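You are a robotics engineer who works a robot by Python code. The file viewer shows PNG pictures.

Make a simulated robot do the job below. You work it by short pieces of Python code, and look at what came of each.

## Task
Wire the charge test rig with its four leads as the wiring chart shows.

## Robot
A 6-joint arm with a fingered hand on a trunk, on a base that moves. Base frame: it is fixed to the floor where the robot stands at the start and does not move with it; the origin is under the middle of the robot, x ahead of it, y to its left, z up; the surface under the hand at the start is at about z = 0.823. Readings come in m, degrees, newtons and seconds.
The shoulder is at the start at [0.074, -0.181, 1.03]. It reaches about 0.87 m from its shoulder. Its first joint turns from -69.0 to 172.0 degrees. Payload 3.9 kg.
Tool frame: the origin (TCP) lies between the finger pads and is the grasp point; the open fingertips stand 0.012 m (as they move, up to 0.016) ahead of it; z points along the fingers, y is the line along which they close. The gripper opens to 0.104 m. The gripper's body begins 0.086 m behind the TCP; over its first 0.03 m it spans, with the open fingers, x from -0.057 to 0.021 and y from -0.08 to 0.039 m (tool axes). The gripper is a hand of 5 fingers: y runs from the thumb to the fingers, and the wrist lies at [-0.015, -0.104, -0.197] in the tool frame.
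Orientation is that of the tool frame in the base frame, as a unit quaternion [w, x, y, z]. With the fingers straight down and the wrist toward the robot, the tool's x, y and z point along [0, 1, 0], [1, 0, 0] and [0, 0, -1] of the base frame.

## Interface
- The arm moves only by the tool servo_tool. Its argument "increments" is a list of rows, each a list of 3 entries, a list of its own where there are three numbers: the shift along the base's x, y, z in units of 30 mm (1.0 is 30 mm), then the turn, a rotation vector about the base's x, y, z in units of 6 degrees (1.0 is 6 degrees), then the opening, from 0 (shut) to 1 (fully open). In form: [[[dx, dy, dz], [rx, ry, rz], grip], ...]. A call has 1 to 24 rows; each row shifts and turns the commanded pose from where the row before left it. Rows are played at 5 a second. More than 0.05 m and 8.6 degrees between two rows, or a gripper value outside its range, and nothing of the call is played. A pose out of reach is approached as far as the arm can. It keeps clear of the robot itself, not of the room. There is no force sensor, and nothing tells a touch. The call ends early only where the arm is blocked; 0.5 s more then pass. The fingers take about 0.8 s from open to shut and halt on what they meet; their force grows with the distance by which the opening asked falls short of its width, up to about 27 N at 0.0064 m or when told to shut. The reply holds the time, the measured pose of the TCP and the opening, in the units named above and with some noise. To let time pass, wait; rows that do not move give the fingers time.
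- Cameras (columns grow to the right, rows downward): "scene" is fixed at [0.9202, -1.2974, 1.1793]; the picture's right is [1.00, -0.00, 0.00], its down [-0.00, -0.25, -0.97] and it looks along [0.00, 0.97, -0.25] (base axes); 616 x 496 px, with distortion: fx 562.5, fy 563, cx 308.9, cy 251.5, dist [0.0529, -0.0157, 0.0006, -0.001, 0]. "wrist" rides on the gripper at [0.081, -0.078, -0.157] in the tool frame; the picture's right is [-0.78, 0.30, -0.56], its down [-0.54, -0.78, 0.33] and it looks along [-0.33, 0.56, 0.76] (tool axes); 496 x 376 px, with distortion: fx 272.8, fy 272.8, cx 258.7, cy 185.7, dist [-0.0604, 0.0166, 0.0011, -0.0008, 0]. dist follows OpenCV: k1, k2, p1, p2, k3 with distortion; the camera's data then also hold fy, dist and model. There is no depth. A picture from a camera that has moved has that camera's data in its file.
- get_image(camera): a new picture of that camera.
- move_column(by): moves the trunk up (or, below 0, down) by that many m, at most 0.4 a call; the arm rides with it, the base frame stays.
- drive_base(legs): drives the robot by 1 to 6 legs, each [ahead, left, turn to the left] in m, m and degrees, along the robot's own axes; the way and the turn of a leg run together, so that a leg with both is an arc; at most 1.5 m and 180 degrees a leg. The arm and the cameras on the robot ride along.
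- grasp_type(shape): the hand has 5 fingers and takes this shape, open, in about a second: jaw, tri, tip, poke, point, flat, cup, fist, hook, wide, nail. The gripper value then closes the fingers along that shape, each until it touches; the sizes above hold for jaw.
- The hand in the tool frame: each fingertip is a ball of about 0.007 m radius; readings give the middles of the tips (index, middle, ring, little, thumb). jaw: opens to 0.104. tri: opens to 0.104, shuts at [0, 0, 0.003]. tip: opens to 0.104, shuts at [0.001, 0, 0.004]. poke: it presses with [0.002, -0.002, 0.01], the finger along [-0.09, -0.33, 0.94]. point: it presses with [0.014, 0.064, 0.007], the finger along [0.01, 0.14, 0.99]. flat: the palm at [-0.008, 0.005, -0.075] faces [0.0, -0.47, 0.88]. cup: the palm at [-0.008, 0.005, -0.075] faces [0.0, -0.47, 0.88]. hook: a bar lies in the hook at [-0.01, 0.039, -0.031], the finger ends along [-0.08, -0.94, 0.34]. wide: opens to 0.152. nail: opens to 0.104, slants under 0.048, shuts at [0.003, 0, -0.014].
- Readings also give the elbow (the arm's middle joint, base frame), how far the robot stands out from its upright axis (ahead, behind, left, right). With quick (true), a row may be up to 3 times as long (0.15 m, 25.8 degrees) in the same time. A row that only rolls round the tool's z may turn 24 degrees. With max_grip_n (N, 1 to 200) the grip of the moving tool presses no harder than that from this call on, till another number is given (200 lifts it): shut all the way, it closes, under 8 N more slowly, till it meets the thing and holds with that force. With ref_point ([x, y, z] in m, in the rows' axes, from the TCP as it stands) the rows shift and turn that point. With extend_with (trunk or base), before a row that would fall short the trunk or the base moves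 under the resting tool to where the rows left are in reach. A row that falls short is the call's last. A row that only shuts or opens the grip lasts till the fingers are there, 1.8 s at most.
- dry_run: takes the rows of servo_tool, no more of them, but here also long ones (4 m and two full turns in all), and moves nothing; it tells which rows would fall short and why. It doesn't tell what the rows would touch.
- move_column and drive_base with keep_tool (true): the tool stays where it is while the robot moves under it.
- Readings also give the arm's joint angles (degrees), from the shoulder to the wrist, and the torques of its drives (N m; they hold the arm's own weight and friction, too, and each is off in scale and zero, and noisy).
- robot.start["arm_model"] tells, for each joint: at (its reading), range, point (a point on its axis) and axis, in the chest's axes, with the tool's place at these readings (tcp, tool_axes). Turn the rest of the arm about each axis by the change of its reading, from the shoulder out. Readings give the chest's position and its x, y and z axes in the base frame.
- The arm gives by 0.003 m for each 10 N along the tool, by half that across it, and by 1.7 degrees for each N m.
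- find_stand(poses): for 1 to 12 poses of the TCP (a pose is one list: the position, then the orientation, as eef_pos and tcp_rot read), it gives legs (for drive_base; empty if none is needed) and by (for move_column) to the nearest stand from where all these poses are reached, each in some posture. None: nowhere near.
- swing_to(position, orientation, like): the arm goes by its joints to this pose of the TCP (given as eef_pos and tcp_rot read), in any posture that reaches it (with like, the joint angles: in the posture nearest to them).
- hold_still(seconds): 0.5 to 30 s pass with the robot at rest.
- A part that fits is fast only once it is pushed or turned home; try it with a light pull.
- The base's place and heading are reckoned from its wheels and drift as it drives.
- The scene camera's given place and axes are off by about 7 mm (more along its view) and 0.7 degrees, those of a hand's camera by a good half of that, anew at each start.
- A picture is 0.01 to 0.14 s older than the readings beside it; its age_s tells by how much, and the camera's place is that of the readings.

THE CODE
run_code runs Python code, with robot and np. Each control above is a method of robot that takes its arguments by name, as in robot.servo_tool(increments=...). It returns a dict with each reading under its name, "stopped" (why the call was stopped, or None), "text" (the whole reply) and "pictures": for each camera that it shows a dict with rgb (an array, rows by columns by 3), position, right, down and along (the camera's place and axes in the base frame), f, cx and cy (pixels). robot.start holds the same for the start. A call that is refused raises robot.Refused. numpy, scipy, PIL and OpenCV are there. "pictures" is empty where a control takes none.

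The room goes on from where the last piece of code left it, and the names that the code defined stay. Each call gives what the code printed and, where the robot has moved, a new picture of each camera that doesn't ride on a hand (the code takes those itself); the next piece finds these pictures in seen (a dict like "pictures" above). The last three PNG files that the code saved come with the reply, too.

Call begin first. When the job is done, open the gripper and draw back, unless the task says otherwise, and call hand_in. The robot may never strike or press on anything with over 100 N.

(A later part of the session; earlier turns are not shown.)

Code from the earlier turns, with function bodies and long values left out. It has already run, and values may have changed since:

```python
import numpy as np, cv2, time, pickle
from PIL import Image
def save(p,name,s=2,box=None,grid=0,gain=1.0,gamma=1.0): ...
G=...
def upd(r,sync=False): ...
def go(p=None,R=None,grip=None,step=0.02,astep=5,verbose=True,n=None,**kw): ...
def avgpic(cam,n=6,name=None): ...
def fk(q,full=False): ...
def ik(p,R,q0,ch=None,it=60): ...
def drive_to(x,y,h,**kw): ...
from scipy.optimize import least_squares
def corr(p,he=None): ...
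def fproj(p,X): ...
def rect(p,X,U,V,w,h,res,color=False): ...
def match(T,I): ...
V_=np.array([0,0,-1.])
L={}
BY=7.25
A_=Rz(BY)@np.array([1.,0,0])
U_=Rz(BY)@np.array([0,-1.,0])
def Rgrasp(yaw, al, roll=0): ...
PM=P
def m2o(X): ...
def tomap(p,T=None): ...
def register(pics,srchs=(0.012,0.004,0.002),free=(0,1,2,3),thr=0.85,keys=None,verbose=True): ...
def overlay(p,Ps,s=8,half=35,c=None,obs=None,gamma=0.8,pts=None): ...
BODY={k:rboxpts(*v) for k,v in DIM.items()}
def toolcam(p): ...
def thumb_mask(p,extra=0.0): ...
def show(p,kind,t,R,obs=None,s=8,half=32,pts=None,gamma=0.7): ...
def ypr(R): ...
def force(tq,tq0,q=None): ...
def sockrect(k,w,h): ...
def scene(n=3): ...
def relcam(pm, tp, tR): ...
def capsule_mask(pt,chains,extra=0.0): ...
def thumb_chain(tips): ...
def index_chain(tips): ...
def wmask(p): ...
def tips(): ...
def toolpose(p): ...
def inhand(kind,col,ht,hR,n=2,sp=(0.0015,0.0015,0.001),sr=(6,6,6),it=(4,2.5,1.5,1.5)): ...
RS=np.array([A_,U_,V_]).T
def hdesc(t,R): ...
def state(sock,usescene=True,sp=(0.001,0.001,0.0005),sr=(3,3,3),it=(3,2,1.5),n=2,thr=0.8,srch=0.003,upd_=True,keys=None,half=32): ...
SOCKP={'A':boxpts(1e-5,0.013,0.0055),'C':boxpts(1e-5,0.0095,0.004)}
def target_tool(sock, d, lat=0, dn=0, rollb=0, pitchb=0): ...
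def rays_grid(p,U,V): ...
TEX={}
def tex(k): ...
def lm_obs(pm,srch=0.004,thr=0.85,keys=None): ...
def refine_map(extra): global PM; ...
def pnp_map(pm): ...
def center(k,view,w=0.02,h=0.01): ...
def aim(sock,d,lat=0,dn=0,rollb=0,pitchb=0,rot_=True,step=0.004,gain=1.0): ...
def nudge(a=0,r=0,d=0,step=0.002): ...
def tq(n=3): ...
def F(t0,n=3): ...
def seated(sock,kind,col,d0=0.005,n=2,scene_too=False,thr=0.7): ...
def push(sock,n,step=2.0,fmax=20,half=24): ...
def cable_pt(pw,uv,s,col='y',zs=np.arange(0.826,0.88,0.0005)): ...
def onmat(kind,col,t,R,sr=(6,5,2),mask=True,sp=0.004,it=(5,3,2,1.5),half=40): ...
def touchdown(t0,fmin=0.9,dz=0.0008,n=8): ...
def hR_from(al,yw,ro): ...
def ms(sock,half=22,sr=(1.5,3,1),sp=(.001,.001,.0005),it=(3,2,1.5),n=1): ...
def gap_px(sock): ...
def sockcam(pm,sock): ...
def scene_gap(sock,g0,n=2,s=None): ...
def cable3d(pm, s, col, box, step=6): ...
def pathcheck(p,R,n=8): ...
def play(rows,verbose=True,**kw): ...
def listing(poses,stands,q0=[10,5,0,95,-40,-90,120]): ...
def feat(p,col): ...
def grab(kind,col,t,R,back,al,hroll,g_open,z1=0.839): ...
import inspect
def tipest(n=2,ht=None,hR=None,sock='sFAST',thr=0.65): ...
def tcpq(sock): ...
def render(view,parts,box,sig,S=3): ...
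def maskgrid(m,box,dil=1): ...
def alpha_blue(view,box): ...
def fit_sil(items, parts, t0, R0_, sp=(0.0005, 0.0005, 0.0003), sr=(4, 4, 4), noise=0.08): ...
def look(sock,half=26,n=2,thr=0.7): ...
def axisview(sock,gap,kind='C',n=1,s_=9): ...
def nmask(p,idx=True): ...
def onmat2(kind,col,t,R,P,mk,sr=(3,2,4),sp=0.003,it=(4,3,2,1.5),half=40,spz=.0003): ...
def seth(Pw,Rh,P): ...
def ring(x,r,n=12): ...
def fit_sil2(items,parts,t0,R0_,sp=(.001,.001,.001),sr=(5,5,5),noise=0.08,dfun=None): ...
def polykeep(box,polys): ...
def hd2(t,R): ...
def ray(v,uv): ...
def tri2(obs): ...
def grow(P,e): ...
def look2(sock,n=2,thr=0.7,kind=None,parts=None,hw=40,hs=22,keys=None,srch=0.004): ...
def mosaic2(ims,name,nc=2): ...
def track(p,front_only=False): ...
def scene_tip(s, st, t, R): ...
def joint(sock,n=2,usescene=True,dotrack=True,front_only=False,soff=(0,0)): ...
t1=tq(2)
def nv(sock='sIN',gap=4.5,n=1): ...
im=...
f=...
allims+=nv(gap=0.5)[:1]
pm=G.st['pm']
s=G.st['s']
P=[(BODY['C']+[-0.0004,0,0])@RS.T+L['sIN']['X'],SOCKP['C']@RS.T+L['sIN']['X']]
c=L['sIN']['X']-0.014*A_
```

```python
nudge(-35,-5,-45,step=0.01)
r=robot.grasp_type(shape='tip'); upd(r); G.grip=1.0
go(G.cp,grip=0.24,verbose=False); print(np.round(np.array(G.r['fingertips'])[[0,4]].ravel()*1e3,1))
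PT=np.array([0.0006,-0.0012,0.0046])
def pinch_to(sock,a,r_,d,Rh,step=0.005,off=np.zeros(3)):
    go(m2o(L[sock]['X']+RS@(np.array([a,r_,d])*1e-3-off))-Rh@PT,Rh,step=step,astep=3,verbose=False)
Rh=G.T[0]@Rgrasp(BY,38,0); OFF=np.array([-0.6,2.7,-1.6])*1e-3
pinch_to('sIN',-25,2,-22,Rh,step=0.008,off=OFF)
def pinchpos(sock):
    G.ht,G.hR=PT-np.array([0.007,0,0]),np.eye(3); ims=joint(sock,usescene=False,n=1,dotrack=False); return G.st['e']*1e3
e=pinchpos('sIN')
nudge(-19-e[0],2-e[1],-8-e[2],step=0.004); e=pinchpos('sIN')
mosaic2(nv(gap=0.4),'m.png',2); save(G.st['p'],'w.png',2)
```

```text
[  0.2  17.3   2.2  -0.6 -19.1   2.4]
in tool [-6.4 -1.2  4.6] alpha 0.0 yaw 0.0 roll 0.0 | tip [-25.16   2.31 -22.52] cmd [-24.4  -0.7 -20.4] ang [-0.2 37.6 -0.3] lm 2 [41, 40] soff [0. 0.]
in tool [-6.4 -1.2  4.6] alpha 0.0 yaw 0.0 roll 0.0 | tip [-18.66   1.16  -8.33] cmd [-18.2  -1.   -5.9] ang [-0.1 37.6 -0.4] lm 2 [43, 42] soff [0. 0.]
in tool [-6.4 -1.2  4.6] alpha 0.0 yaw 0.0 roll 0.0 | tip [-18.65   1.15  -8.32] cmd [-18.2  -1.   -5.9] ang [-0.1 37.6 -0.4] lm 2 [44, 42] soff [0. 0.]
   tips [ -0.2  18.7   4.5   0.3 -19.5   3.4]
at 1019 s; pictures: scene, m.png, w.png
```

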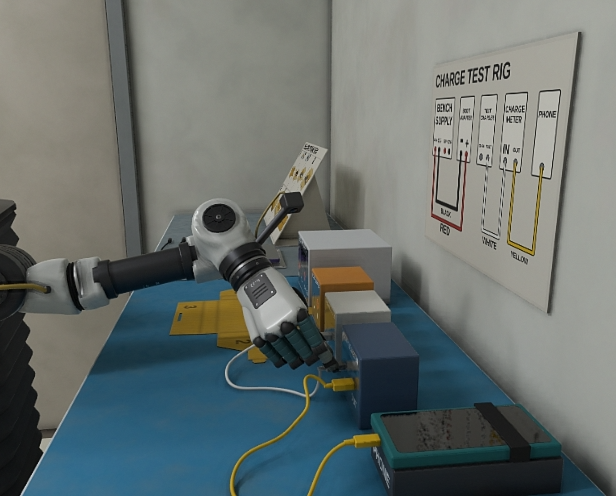

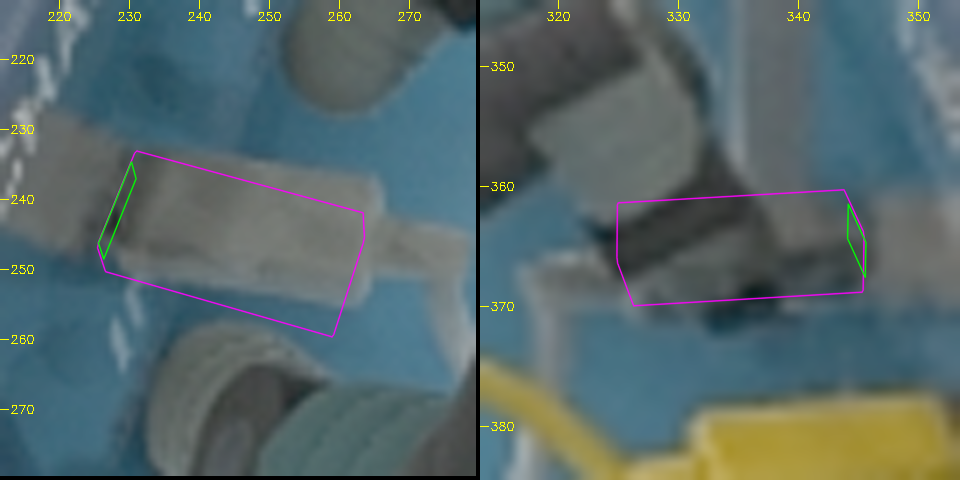

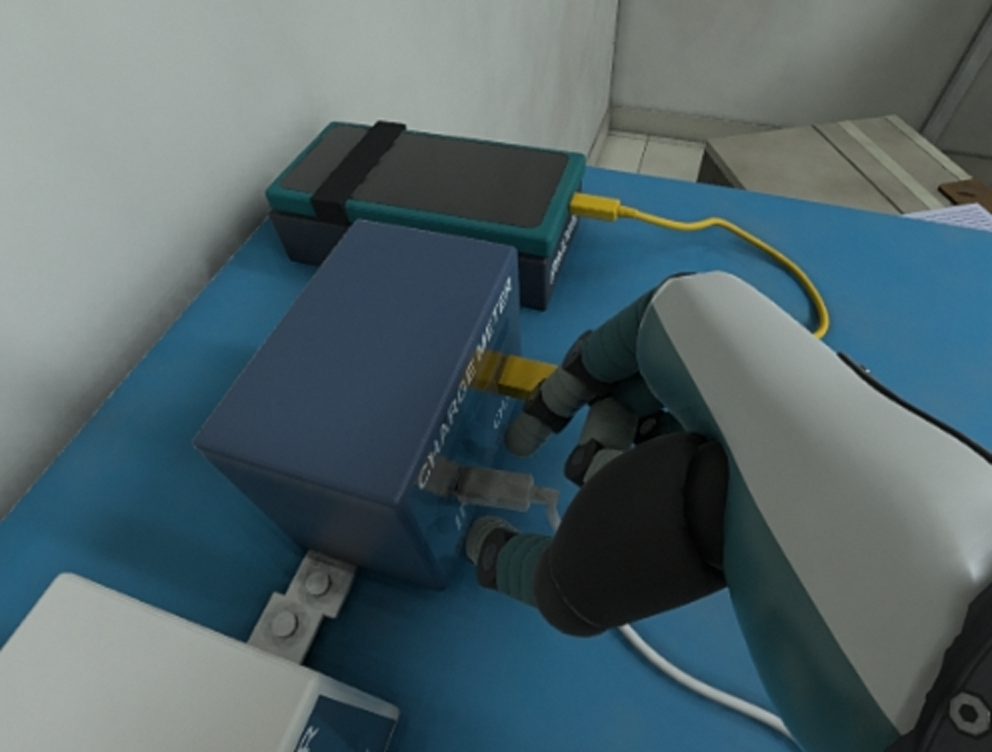

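```python
nudge(-17.5-e[0],1.5-e[1],0.9-e[2],step=0.003); e=pinchpos('sIN'); t1=tq(2)
go(G.cp,grip=0,max_grip_n=6,verbose=False); print(F(t1,1)); allims=nv(gap=0.4)[:1]
go(G.cp,grip=0,max_grip_n=18,verbose=False); print(F(t1,1)); e=pinchpos('sIN')
nudge(2,-1.5,0); f=F(t1,1); print(f); allims+=nv(gap=0.4)[:1]
for i in range(6):
    nudge(1.8,-0.2,0.25); f=F(t1,1); print(f); im=nv(gap=0.4)[:1]
    if i%2: allims+=im
    if f[0]<-14: break
mosaic2(allims+im,'m.png',3)
```

```text
in tool [-6.4 -1.2  4.6] alpha 0.0 yaw 0.0 roll 0.0 | tip [-17.29   2.03   0.5 ] cmd [-17.1  -0.7   3.3] ang [-0.2 37.6 -0.3] lm 2 [45, 42] soff [0. 0.]
Traceback (most recent call last):
  File "code175", line 2, in <module>
    go(G.cp,grip=0,max_grip_n=6,verbose=False); print(F(t1,1)); allims=nv(gap=0.4)[:1]
                                                      ~^^^^^^
  File "code50", line 14, in F
    f=RS.T@G.T[0].T@force(tq(n),t0); return np.round(f,1)
                    ~~~~~^^^^^^^^^^
  File "code35", line 4, in force
    a,b,pts,axs=fk(q,True); J=np.cross(axs,a-pts); w=1/np.array([.3,.3,.2,.06,.06,.05])
                ~~^^^^^^^^
ValueError: matmul: Input operand 1 does not have enough dimensions (has 0, gufunc core with signature (n?,k),(k,m?)->(n?,m?) requires 1)
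at 1023 s; pictures: scene
```

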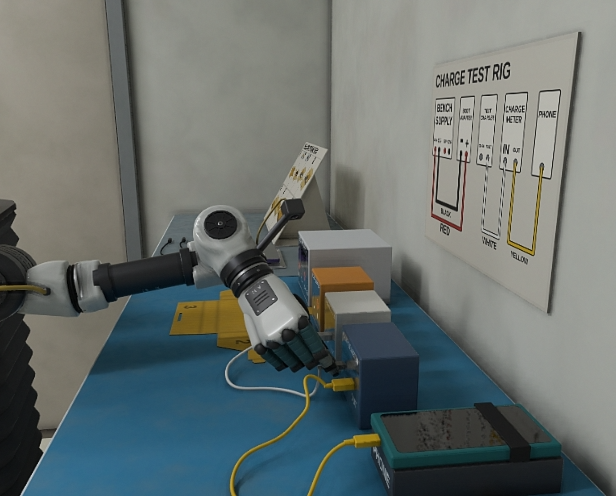

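```python
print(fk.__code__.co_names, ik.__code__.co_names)
am=robot.start['arm_model']; print(am if not isinstance(am,dict) else {k:(v if k!='joints' else v[:2]) for k,v in am.items()})
for n in fk.__code__.co_names:
    if n in globals() and isinstance(globals()[n],(np.ndarray,list)): print(n,np.shape(globals()[n]))
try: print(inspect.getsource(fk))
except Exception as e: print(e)
```

```text
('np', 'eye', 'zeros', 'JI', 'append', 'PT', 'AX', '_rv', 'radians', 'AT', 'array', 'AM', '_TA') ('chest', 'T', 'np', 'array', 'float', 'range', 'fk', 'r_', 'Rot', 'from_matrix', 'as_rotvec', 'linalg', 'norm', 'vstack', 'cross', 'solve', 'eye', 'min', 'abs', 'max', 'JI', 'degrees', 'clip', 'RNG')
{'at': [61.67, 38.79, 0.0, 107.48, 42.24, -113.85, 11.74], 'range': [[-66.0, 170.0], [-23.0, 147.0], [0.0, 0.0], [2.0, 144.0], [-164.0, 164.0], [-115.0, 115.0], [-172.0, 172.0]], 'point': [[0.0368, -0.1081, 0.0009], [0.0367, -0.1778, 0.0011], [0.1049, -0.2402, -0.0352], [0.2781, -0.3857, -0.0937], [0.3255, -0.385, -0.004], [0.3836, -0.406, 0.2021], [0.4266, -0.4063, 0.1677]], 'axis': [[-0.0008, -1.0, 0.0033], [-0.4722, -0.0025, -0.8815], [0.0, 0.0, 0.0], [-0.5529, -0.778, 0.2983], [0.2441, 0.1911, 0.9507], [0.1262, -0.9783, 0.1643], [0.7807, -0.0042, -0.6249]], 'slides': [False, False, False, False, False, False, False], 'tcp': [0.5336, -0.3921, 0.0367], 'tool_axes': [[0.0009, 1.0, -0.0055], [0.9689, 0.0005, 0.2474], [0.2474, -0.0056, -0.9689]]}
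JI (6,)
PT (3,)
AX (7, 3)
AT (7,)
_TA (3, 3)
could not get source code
at 1023 s; pictures: none, as the robot has not moved
```

```python
PPT=np.array([0.0006,-0.0012,0.0046]); PT=np.array(am['point'],float)
def pinch_to(sock,a,r_,d,Rh,step=0.005,off=np.zeros(3)):
    go(m2o(L[sock]['X']+RS@(np.array([a,r_,d])*1e-3-off))-Rh@PPT,Rh,step=step,astep=3,verbose=False)
def pinchpos(sock):
    G.ht,G.hR=PPT-np.array([0.007,0,0]),np.eye(3); ims=joint(sock,usescene=False,n=1,dotrack=False); return G.st['e']*1e3
q,err=ik(G.cp,G.cR,np.array(G.r['joint angles'],float)); print(np.round(q,1),G.r['joint angles'],err)
print(F(t1,1)); allims=nv(gap=0.4)[:1]
go(G.cp,grip=0,max_grip_n=18,verbose=False); print(F(t1,1)); e=pinchpos('sIN')
nudge(2,-1.5,0); f=F(t1,1); print(f); allims+=nv(gap=0.4)[:1]
for i in range(6):
    nudge(1.8,-0.2,0.25); f=F(t1,1); print(f); im=nv(gap=0.4)[:1]
    if i%2: allims+=im
    if f[0]<-14: break
mosaic2(allims+im,'m.png',3)
```

```text
[ 27.5   8.9   0.   71.4 -35.4 -69.6 113.9] [27.4, 8.6, 0.0, 72.6, -35.8, -70.6, 113.1] 4.95871324318816e-07
[-0.5 -0.5 -0.1]
in tool [-6.4 -1.2  4.6] alpha 0.0 yaw 0.0 roll 0.0 | tip [-17.45   1.18   0.62] cmd [-17.1  -0.7   3.3] ang [-0.1 37.6 -0.4] lm 2 [51, 42] soff [0. 0.]
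   tips [  0.9  12.8   3.5   0.1 -10.6   2.5]
[-1.3  1.6  0.9]
in tool [-6.4 -1.2  4.6] alpha 0.0 yaw 0.0 roll 0.0 | tip [-18.     2.43   1.27] cmd [-17.1  -0.7   3.3] ang [-0.2 37.6 -0.3] lm 2 [45, 42] soff [0. 0.]
[-4.3  0.5 -0.6]
in tool [-6.4 -1.2  4.6] alpha 0.0 yaw 0.0 roll 0.0 | tip [-17.14  -0.63   0.61] cmd [-15.1  -2.2   3.3] ang [-0.2 37.3 -0.3] lm 2 [51, 42] soff [0. 0.]
   tips [  0.8  10.8   3.    1.3 -10.5   1.7]
[-7.1 -0.1 -0.8]
in tool [-6.4 -1.2  4.6] alpha 0.0 yaw 0.0 roll 0.0 | tip [-16.67  -0.63   0.58] cmd [-13.3  -2.4   3.6] ang [-0.1 37.4 -0.3] lm 2 [52, 42] soff [0. 0.]
   tips [  0.8  10.8   3.    1.3 -10.5   1.7]
[-9.   2.  -1.1]
in tool [-6.4 -1.2  4.6] alpha 0.0 yaw 0.0 roll 0.0 | tip [-15.56   0.47   1.38] cmd [-11.5  -2.6   3.8] ang [-0.4 37.5 -0.2] lm 2 [51, 43] soff [0. 0.]
   tips [ 2.1 11.7  3.5 -0.4 -8.6  2.1]
[-14.7   0.3  -2.2]
in tool [-6.4 -1.2  4.6] alpha 0.0 yaw 0.0 roll 0.0 | tip [-15.55  -0.17   1.1 ] cmd [-9.7 -2.8  4.1] ang [-0.3 37.2 -0.1] lm 2 [50, 42] soff [0. 0.]
   tips [ 3.2 11.8  3.6 -0.4 -8.6  2.1]
at 1030 s; pictures: scene, m.png
```

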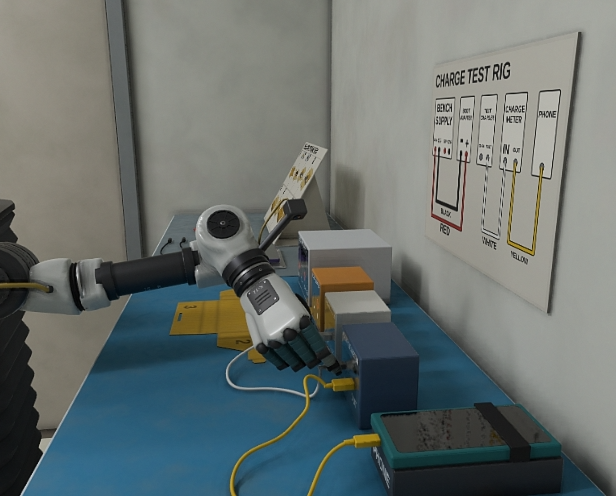

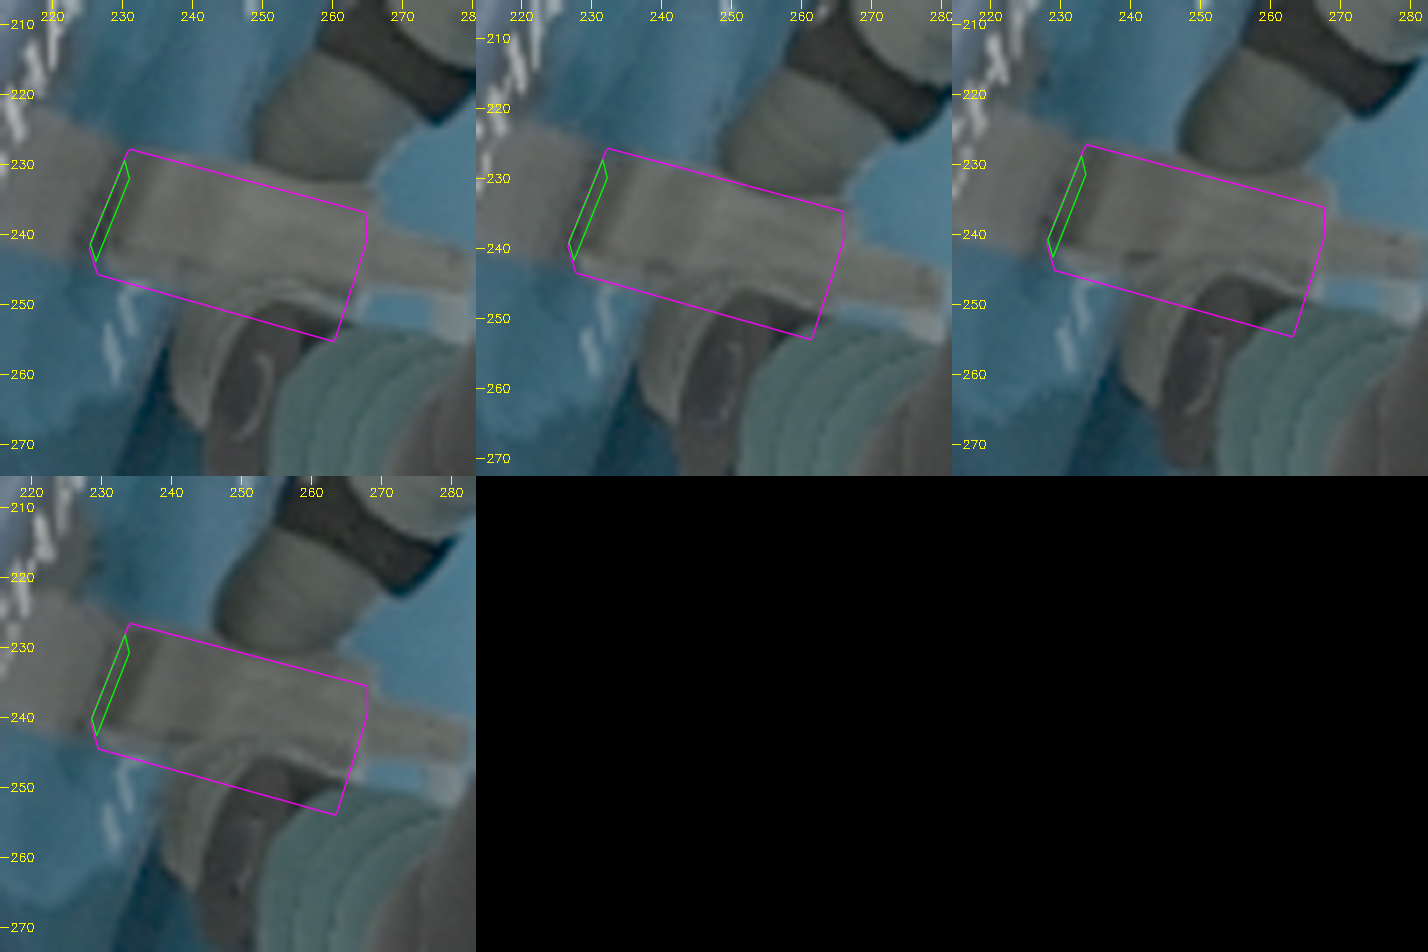

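```python
allims=[]
for i in range(4):
    nudge(-0.3 if f[0]<-14 else 0.5,-1.2,0); f=F(t1,1); print(f); allims+=nv(gap=0.4)[:1]
    if f[1]>5.5: break
mosaic2(allims,'m.png',2)
```

```text
[-12.2   1.4  -1.3]
in tool [-6.4 -1.2  4.6] alpha 0.0 yaw 0.0 roll 0.0 | tip [-15.58  -0.61   1.56] cmd [-10.   -4.    4.1] ang [-0.3 37.1 -0.2] lm 2 [52, 43] soff [0. 0.]
   tips [ 3.1 11.4  4.4  1.5 -9.8  2.2]
[-12.5   2.2  -1.2]
in tool [-6.4 -1.2  4.6] alpha 0.0 yaw 0.0 roll 0.0 | tip [-15.77  -1.79   1.26] cmd [-9.5 -5.2  4.1] ang [-0.2 37.1 -0.1] lm 2 [49, 41] soff [0. 0.]
   tips [  3.1  11.4   4.4   1.5 -10.2   1.9]
[-11.9   3.3  -1.8]
in tool [-6.4 -1.2  4.6] alpha 0.0 yaw 0.0 roll 0.0 | tip [-15.25  -1.99   1.9 ] cmd [-9.  -6.4  4.1] ang [-0.3 37.2 -0.1] lm 2 [54, 42] soff [0. 0.]
   tips [ 1.  12.4  4.   1.8 -8.1  2. ]
[-11.9   4.8  -1.7]
in tool [-6.4 -1.2  4.6] alpha 0.0 yaw 0.0 roll 0.0 | tip [-14.31  -3.05   1.4 ] cmd [-8.5 -7.6  4.1] ang [ 0.  37.  -0.2] lm 2 [52, 42] soff [0. 0.]
   tips [ 0.3 11.8  4.3  1.8 -8.1  2. ]
at 1034 s; pictures: scene, m.png
```

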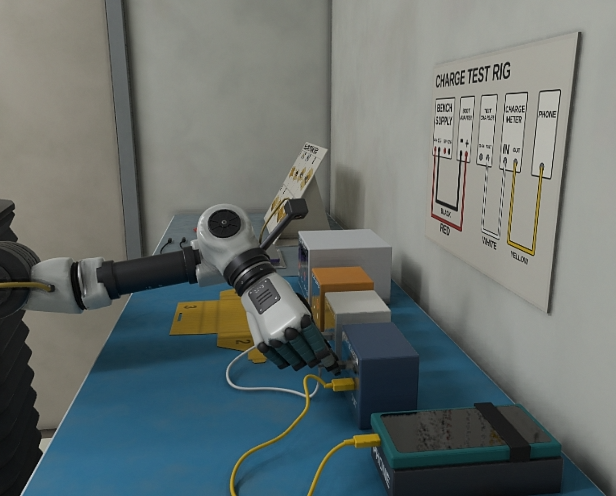

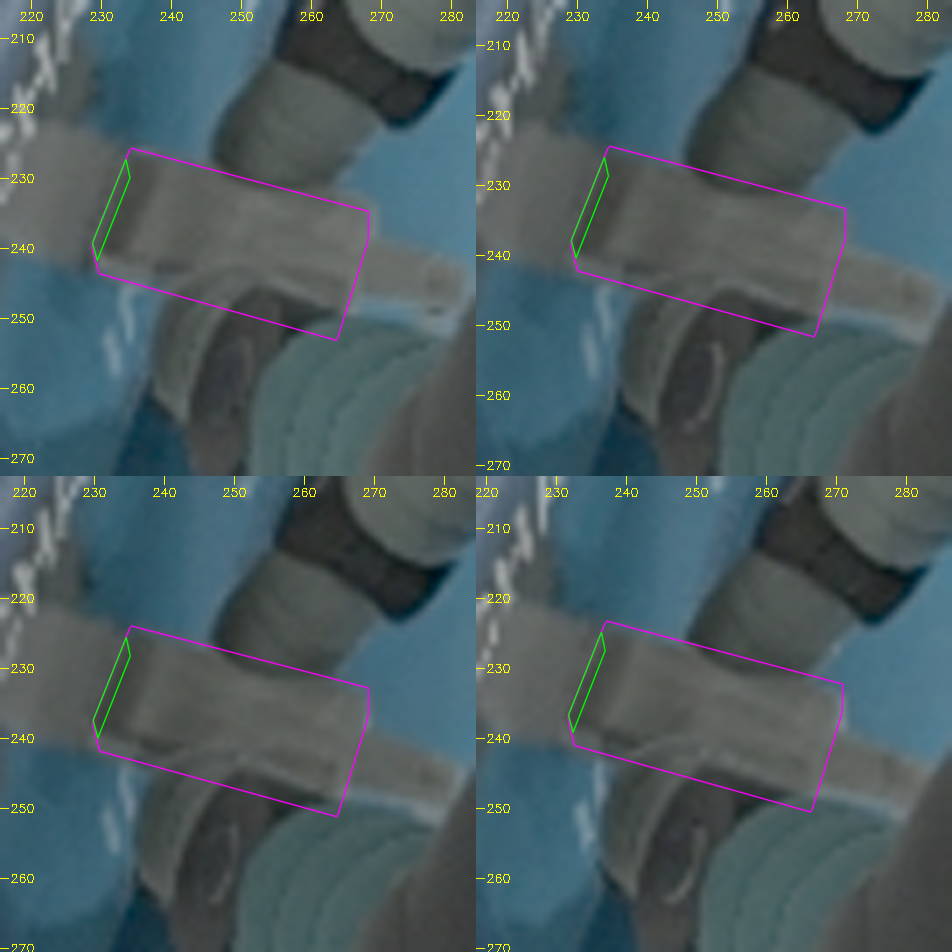

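```python
nudge(1.5,0.5,0); print(F(t1,1))
nudge(-3.5,1.2,-0.3); print(F(t1,1)); go(G.cp,grip=0,max_grip_n=9,verbose=False)
nudge(-3,1.2,-0.3); f=F(t1,1); print(f)
if f[0]<-2.5: nudge(-1.5,0.5,0); print(F(t1,1))
go(G.cp,grip=0.24,verbose=False)
nudge(-4,0,-12,step=0.004)
ims=joint('sIN',usescene=False,n=3,dotrack=False); pm=G.st['pm']
nudge(-25,0,-25,step=0.006); s=scene(4)
P=[(BODY['C']+[-0.0004,0,0])@RS.T+L['sIN']['X'],SOCKP['C']@RS.T+L['sIN']['X']]; c=L['sIN']['X']-0.014*A_
mosaic2([overlay(pm,P,12,30,c=fproj(pm,c[None])[0],gamma=.55),overlay(s,P,18,20,c=fproj(s,c[None])[0],gamma=.55)],'m.png',2); save(pm,'w.png',10,[205,215,285,275],gamma=.6)
```

```text
[-14.5   4.7  -2. ]
[-9.7  2.9 -2.7]
[-3.9  3.6 -0.9]
[-1.9  2.5 -0.8]
in tool [-6.4 -1.2  4.6] alpha 0.0 yaw 0.0 roll 0.0 | tip [-19.64  -2.14 -10.9 ] cmd [-19.   -4.2  -8.5] ang [ 0.3 37.4 -0.4] lm 2 [44, 42] soff [0. 0.]
at 1043 s; pictures: scene, m.png, w.png
```

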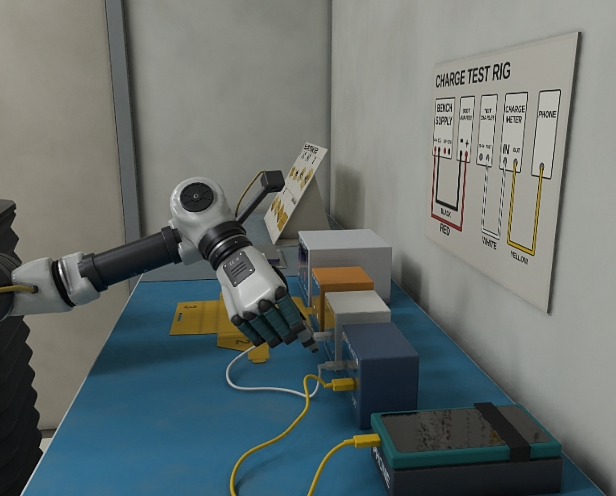

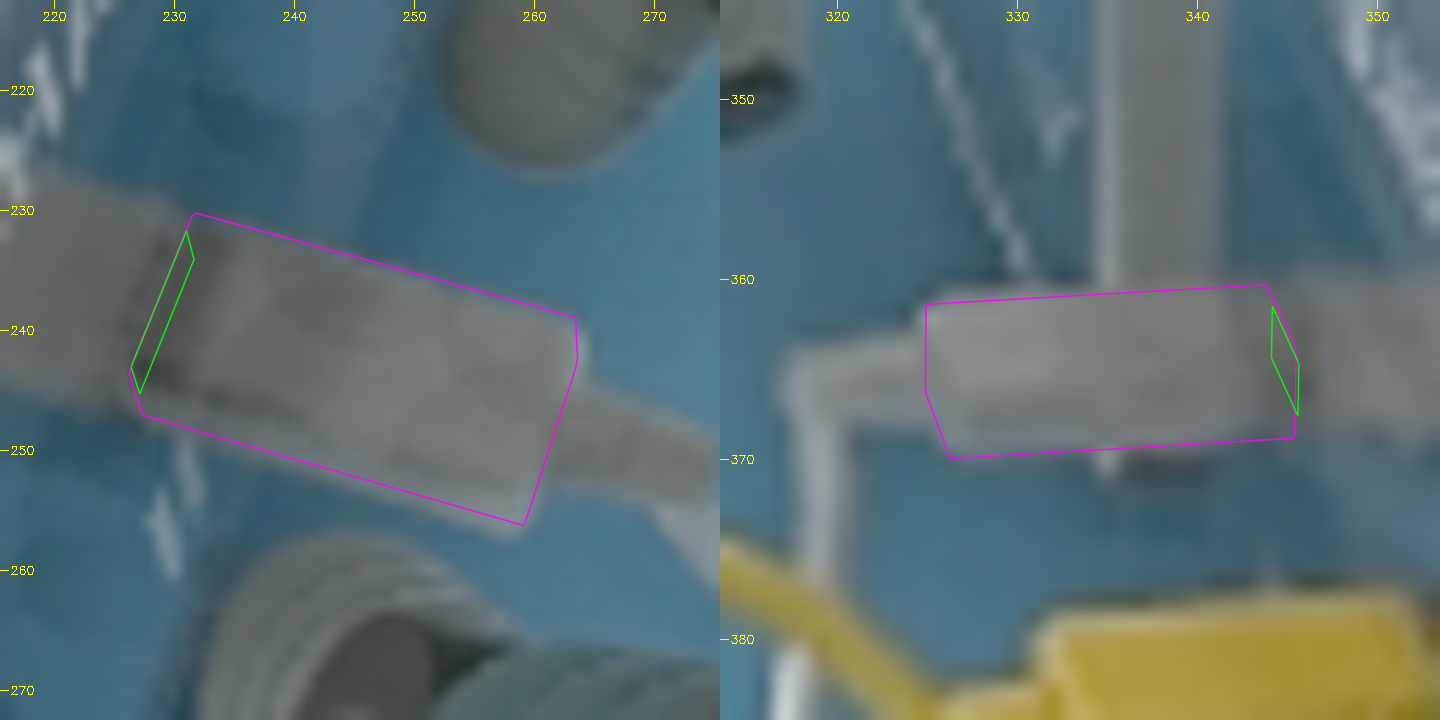

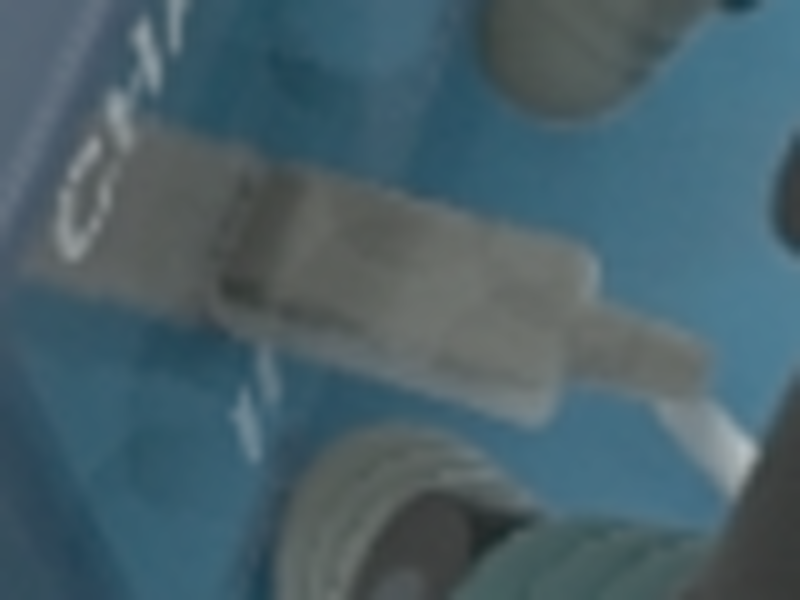

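```python
tgt=np.array([0.84,-0.62,0.98]); o=pathcheck(tgt,Rgrasp(25,35,0)); go(G.cp+[-0.02,0,0.04],verbose=False); go(tgt,Rgrasp(25,35,0),verbose=False)
drive_to(0.222,-0.14,16); print(G.cp)
BV=[]
for P,Rr in (([0.83,-0.40,0.93],Rgrasp(45,35,0)),([0.83,-0.36,0.89],Rgrasp(70,20,-10)),([0.81,-0.27,0.89],Rgrasp(70,20,-10)),([0.80,-0.30,0.90],Rgrasp(25,40,0))):
    o=pathcheck(P,Rr)
    if o[:,-1].max()>0.5 or o[:,1].min()<-5: print('skip'); continue
    go(P,Rr,verbose=False); BV.append(avgpic('wrist',4))
mosaic2([save(p,None,1) for p in BV],'m.png',2)
register(BV,srchs=(0.02,0.005,0.003),thr=0.8)
```

```text
min [ 16.   9.  88. -32. -92.  87.   0.] max [ 23.  14. 115. -19. -79. 106.   0.]
base [0.2252, -0.148, 16.1] None []
t 1047.6 pos [ 0.8129 -0.3649  0.9829] err mm [0. 0. 0.] deg [0. 0. 0.] w 0.0271 q [16.5, 13.5, 0.0, 115.3, -19.1, -92.8, 86.2] stop None
[ 0.8129 -0.3649  0.9829]
min [  5.  16. 110. -15. -90.  85.   0.] max [ 15.  34. 114.   9. -69.  87.   0.]
min [  5.  25. 106.   7. -68.  50.   0.] max [  7.  33. 110.   8. -63.  81.   0.]
min [  8.   5. 107.  -8. -68.  42.   0.] max [ 10.  23. 109.   6. -64.  49.   0.]
min [  8.  -2. 107. -34. -71.  49.   0.] max [  9.   5. 109. -11. -67.  93.   0.]
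[['sSLOW', 'tSLOW', 'tTEST', 'tGER', 'tIN', 'tCHA', 'tMET', 'tPH', 'bplus'], ['tGER', 'tCHA', 'tMET', 'bplus'], ['tTEST', 'tGER', 'tIN'], ['sSLOW', 'tSLOW', 'tFAST', 'tTEST', 'tGER', 'tIN', 'tCHA', 'tPH', 'bplus']] dx mm [ 1.8968 -4.9224 -0.4239] yaw -0.1325915599467578 rms px 0.6268525631236751
[['sSLOW', 'tSLOW', 'tTEST', 'tGER', 'tIN', 'tCHA', 'tMET', 'tPH', 'bplus'], ['tGER', 'tCHA', 'tMET', 'bplus'], ['tTEST', 'tGER', 'tIN'], ['sSLOW', 'tSLOW', 'tFAST', 'tTEST', 'tGER', 'tIN', 'tCHA', 'tPH', 'bplus']] dx mm [-0.0036  0.005   0.0037] yaw -0.00399661870077727 rms px 0.6274047318115036
[['sSLOW', 'tSLOW', 'tTEST', 'tGER', 'tIN', 'tCHA', 'tMET', 'tPH', 'bplus'], ['tGER', 'tCHA', 'tMET', 'bplus'], [], ['sSLOW', 'tSLOW', 'tFAST', 'tTEST', 'tGER', 'tIN', 'tCHA', 'tPH', 'bplus']] dx mm [-0.1504  0.1903  0.262 ] yaw 0.015792445455315156 rms px 0.37369249096142326
at 1055 s; pictures: scene, m.png
```

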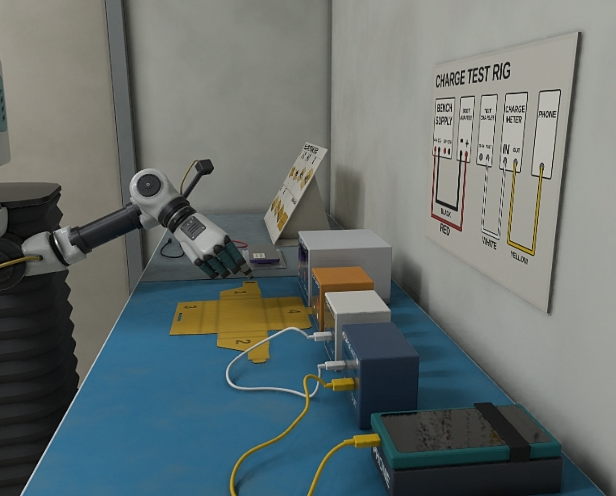

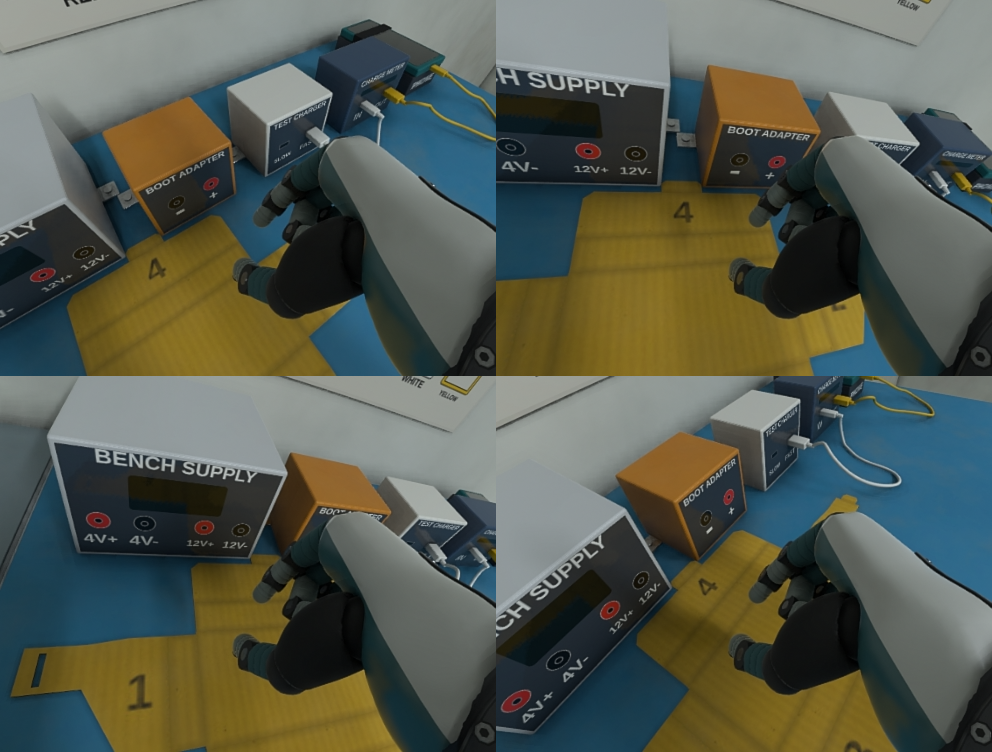

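```python
BM=[tomap(corr(p)) for p in BV]
for P,Rr in (([0.85,-0.42,0.90],Rgrasp(75,15,-10)),([0.86,-0.37,0.885],Rgrasp(12,42,0))):
    o=pathcheck(P,Rr)
    if o[:,-1].max()>0.5 or o[:,1].min()<-5: print('skip'); continue
    go(P,Rr,verbose=False); BV.append(avgpic('wrist',4)); BM.append(tomap(corr(BV[-1])))
go([0.80,-0.37,0.95],Rgrasp(30,35,0),verbose=False)
drive_to(0.195,0.07,16); print(G.cp)
for P,Rr in (([0.80,-0.21,0.90],Rgrasp(65,20,-10)),([0.83,-0.16,0.89],Rgrasp(12,42,0)),([0.80,-0.11,0.91],Rgrasp(35,35,0))):
    o=pathcheck(P,Rr)
    if o[:,-1].max()>0.5 or o[:,1].min()<-5: print('skip'); continue
    go(P,Rr,verbose=False); BV.append(avgpic('wrist',4))
mosaic2([save(p,None,1) for p in BV[4:]],'m.png',3)
register(BV[6:],srchs=(0.02,0.005,0.004),thr=0.8)
BM+=[tomap(corr(p)) for p in BV[6:]]
```

```text
min [  7.   3. 101. -28. -71.  44.   0.] max [  9.  37. 108.  20. -60.  87.   0.]
min [  9.   7.  91. -35. -71.  53.   0.] max [ 16.  33. 102.  12. -61. 110.   0.]
base [0.1935, 0.073, 15.7] None []
t 1065.0 pos [ 0.7667 -0.1514  0.9491] err mm [0. 0. 0.] deg [0. 0. 0.] w 0.0271 q [8.6, 17.1, 0.0, 117.3, -14.1, -85.6, 87.8] stop None
[ 0.7667 -0.1514  0.9491]
min [  2.  21. 106. -10. -82.  61.   0.] max [  7.  39. 116.  13. -59.  86.   0.]
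min [  4.   9.  92. -33. -72.  66.   0.] max [ 16.  34. 105.   6. -61. 110.   0.]
min [ 12.   9.  94. -31. -75.  83.   0.] max [ 15.  10. 106. -17. -72. 106.   0.]
[['sSLOW', 'tFAST', 'tTEST', 'tGER', 'tIN'], ['sFAST', 'tSLOW', 'bplus'], ['sSLOW', 'sFAST', 'tSLOW', 'tFAST', 'tTEST', 'tGER', 'tPH', 'bplus']] dx mm [-0.5931 -4.5085 -0.8868] yaw 0.0935030798371712 rms px 3.477986823295309
[['sSLOW', 'tFAST', 'tTEST', 'tGER', 'tIN'], ['tSLOW', 'bplus'], ['sSLOW', 'tSLOW', 'tFAST', 'tTEST', 'tPH', 'bplus']] dx mm [-0.0316 -0.0645  0.0239] yaw -0.006336440390850954 rms px 0.25778908324271793
[['sSLOW', 'tFAST', 'tTEST', 'tGER', 'tIN'], ['tSLOW', 'bplus'], ['sSLOW', 'tSLOW', 'tFAST', 'tTEST', 'tGER', 'tPH', 'bplus']] dx mm [-0.0696  0.0109 -0.0149] yaw -0.008658871604244663 rms px 0.2689289975670716
at 1071 s; pictures: scene, m.png
```

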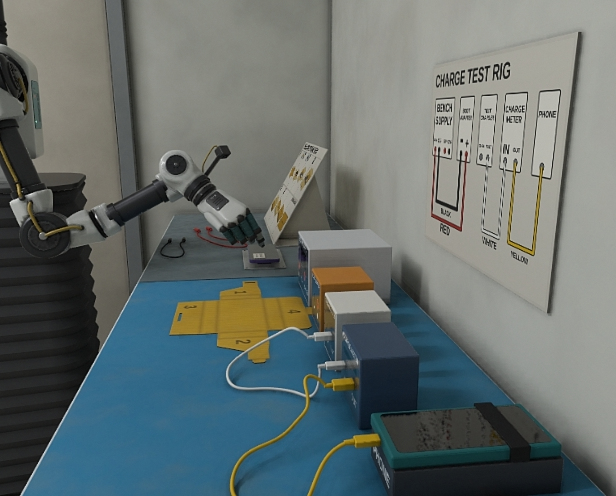

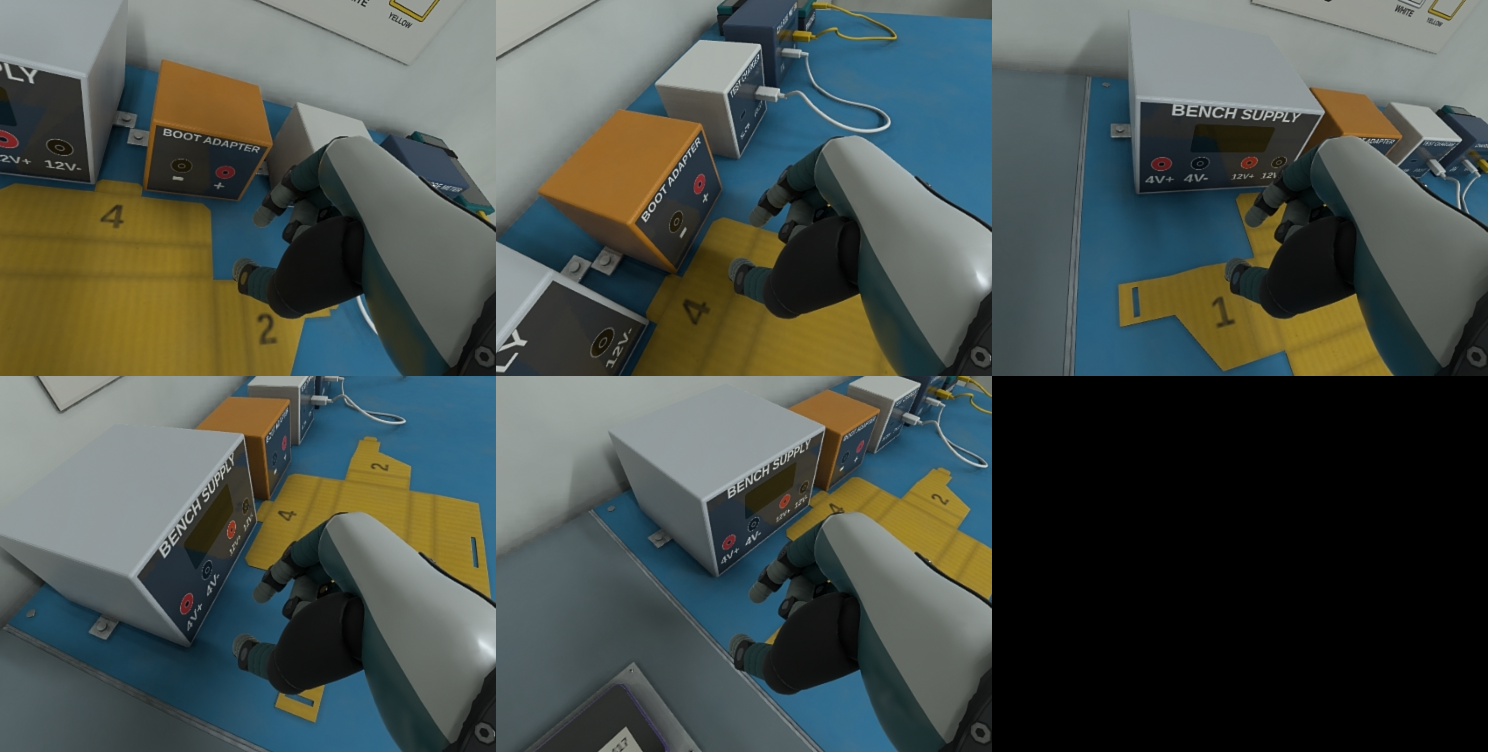

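```python
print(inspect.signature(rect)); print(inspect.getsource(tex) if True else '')
def pnp_m(pm0,srch=0.004,thr=0.8,keys=None,sp=0.0015,sr=0.003):
    ob=lm_obs(pm0,srch,thr,keys)
    if not ob: return pm0,ob
    X=np.array([L[o[0]]['X'] for o in ob]); uv=np.array([o[1] for o in ob])
    s=least_squares(lambda x: np.r_[((fproj(corr(pm0,x),X)-uv)/0.12).ravel(),x[:3]/sp,x[3:]/sr],np.zeros(6),loss='soft_l1',x_scale=0.001); return corr(pm0,s.x),ob
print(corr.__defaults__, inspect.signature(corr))
BP=[pnp_m(p)[0] for p in BM]
O=L['bplus']['X']; ims=[]
for i in (1,2,4,6):
    im,ok=rect(BP[i],O-0.125*U_-0.012*V_,U_,V_,0.36,0.11,0.00025,True); im=np.ascontiguousarray(np.clip(im,0,255).astype(np.uint8))
    for u in np.arange(-0.30,0.05,0.02): X=int(round((u+0.305)/0.00025)); cv2.line(im,(X,0),(X,8),(255,255,0)); cv2.putText(im,'%d'%round(u*1e3),(X-14,20),0,.4,(255,255,0))
    for v in np.arange(-0.06,0.04,0.02): Y=int(round((v+0.067)/0.00025)); cv2.line(im,(0,Y),(8,Y),(255,255,0)); cv2.putText(im,'%d'%round(v*1e3),(10,Y+4),0,.4,(255,255,0))
    ims.append(im)
Image.fromarray(np.vstack(ims[:2])).save('a.png'); Image.fromarray(np.vstack(ims[2:])).save('b.png')
```

```text
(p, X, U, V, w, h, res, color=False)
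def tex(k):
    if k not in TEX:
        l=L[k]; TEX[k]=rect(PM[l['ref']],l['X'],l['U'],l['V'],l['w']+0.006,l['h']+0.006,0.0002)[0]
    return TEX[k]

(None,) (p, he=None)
at 1071 s; pictures: a.png, b.png
```

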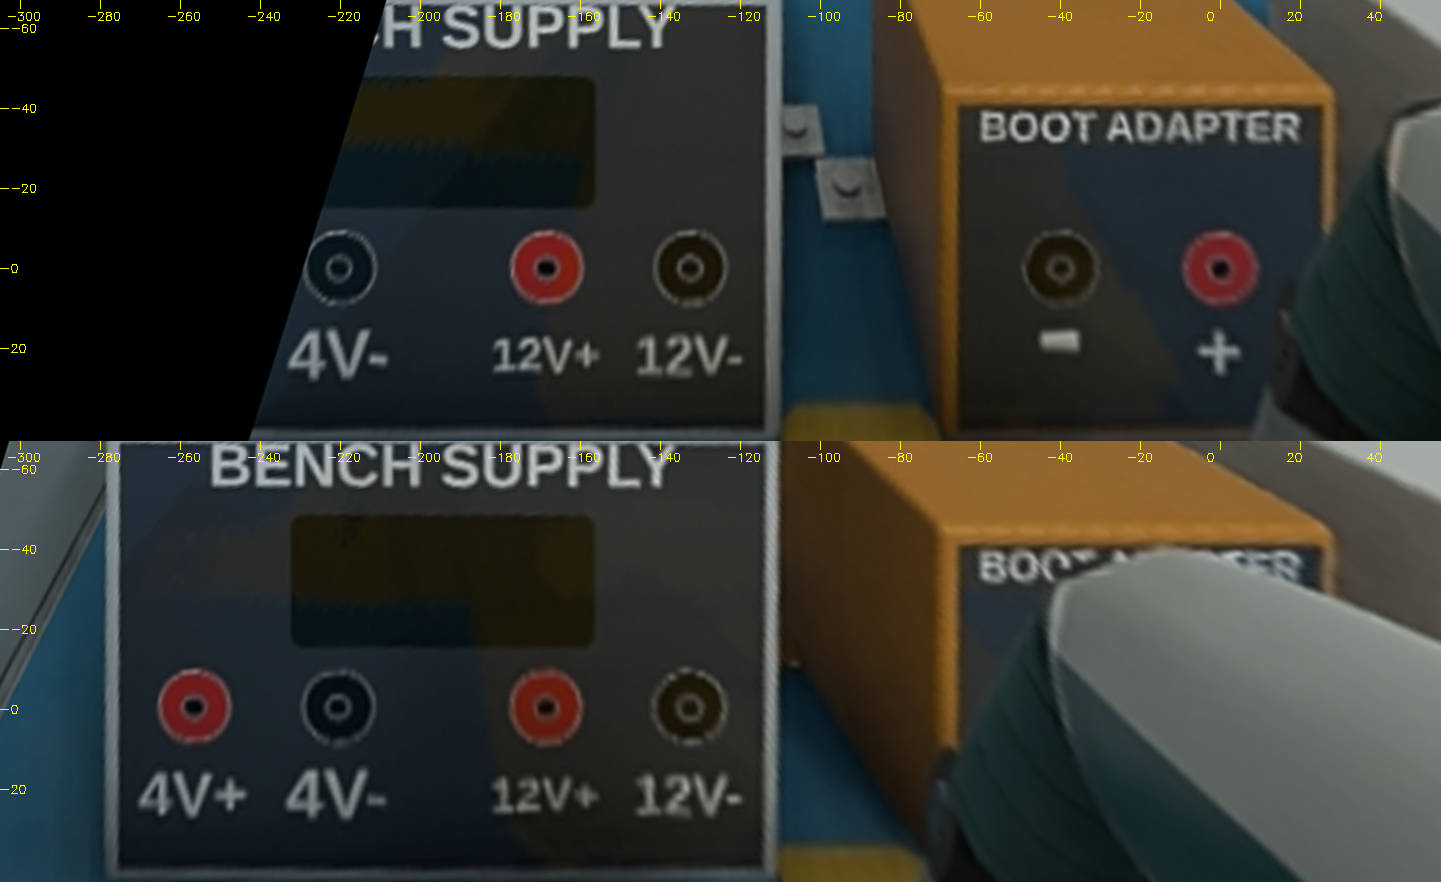

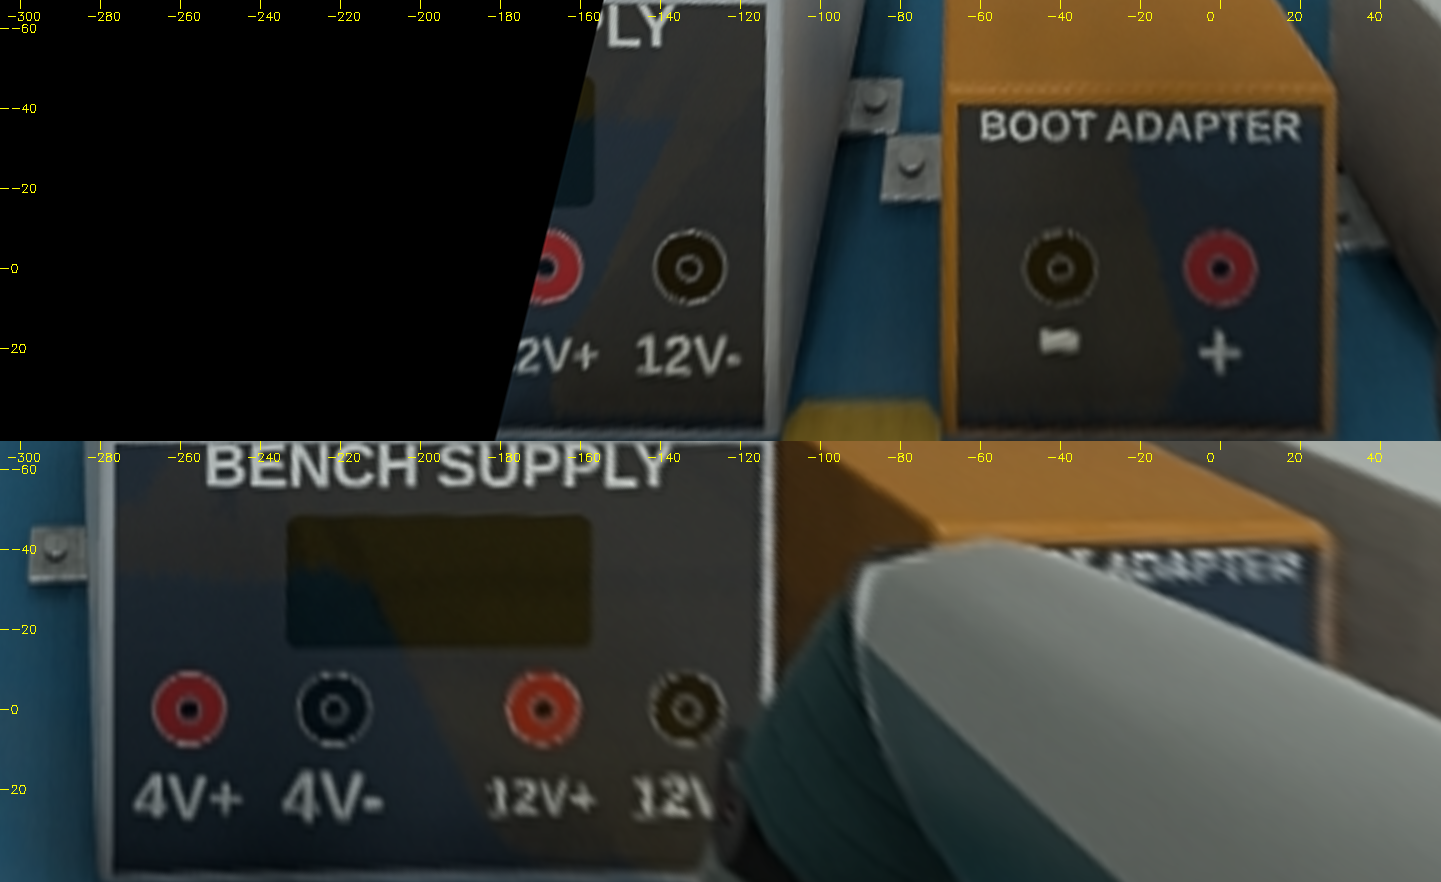

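```python
PM['b1'],PM['b2'],PM['b4']=BP[1],BP[2],BP[4]; O=L['bplus']['X'].copy()
NEW={'bM':('b4',-40,0,22,22),'bP':('b4',0,0,22,22),'tbM':('b4',-40,18.5,16,12),'tbP':('b4',0,21,16,16),'tBOOT':('b4',-45,-35,32,10),'tADA':('b4',-15,-35,28,10),'tPTER':('b4',8,-35,26,10),
 's12M':('b1',-132.7,0,22,22),'s12P':('b1',-168.5,0,22,22),'t12M':('b1',-133,22,30,14),'t12P':('b1',-168.5,22,30,14),
 's4M':('b2',-220.5,-0.4,22,22),'s4P':('b2',-256.5,-0.4,22,22),'t4M':('b2',-221,21,30,16),'t4P':('b2',-257,21,30,16),'tBEN':('b2',-238,-60,32,14),'tCH':('b2',-203,-60,34,14),'tPLY':('b2',-155,-60,36,14)}
for k,(ref,u,v,w,h) in NEW.items():
    X=O+U_*u*1e-3+V_*v*1e-3; L[k]=dict(ref=ref,uv=fproj(PM[ref],X[None])[0],X=X,w=w*1e-3,h=h*1e-3,U=U_,V=V_); TEX.pop(k,None)
for k in ('bM','bP','s12M','s12P','s4M','s4P'):
    d,sc=center(k,L[k]['ref'],0.021,0.021); print(k,np.round(d,2),round(sc,2))
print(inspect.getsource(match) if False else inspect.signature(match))
```

```text
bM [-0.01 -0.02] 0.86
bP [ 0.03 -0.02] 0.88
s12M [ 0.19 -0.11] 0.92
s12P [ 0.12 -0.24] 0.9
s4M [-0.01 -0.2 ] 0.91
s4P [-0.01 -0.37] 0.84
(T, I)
at 1071 s; pictures: none, as the robot has not moved
```

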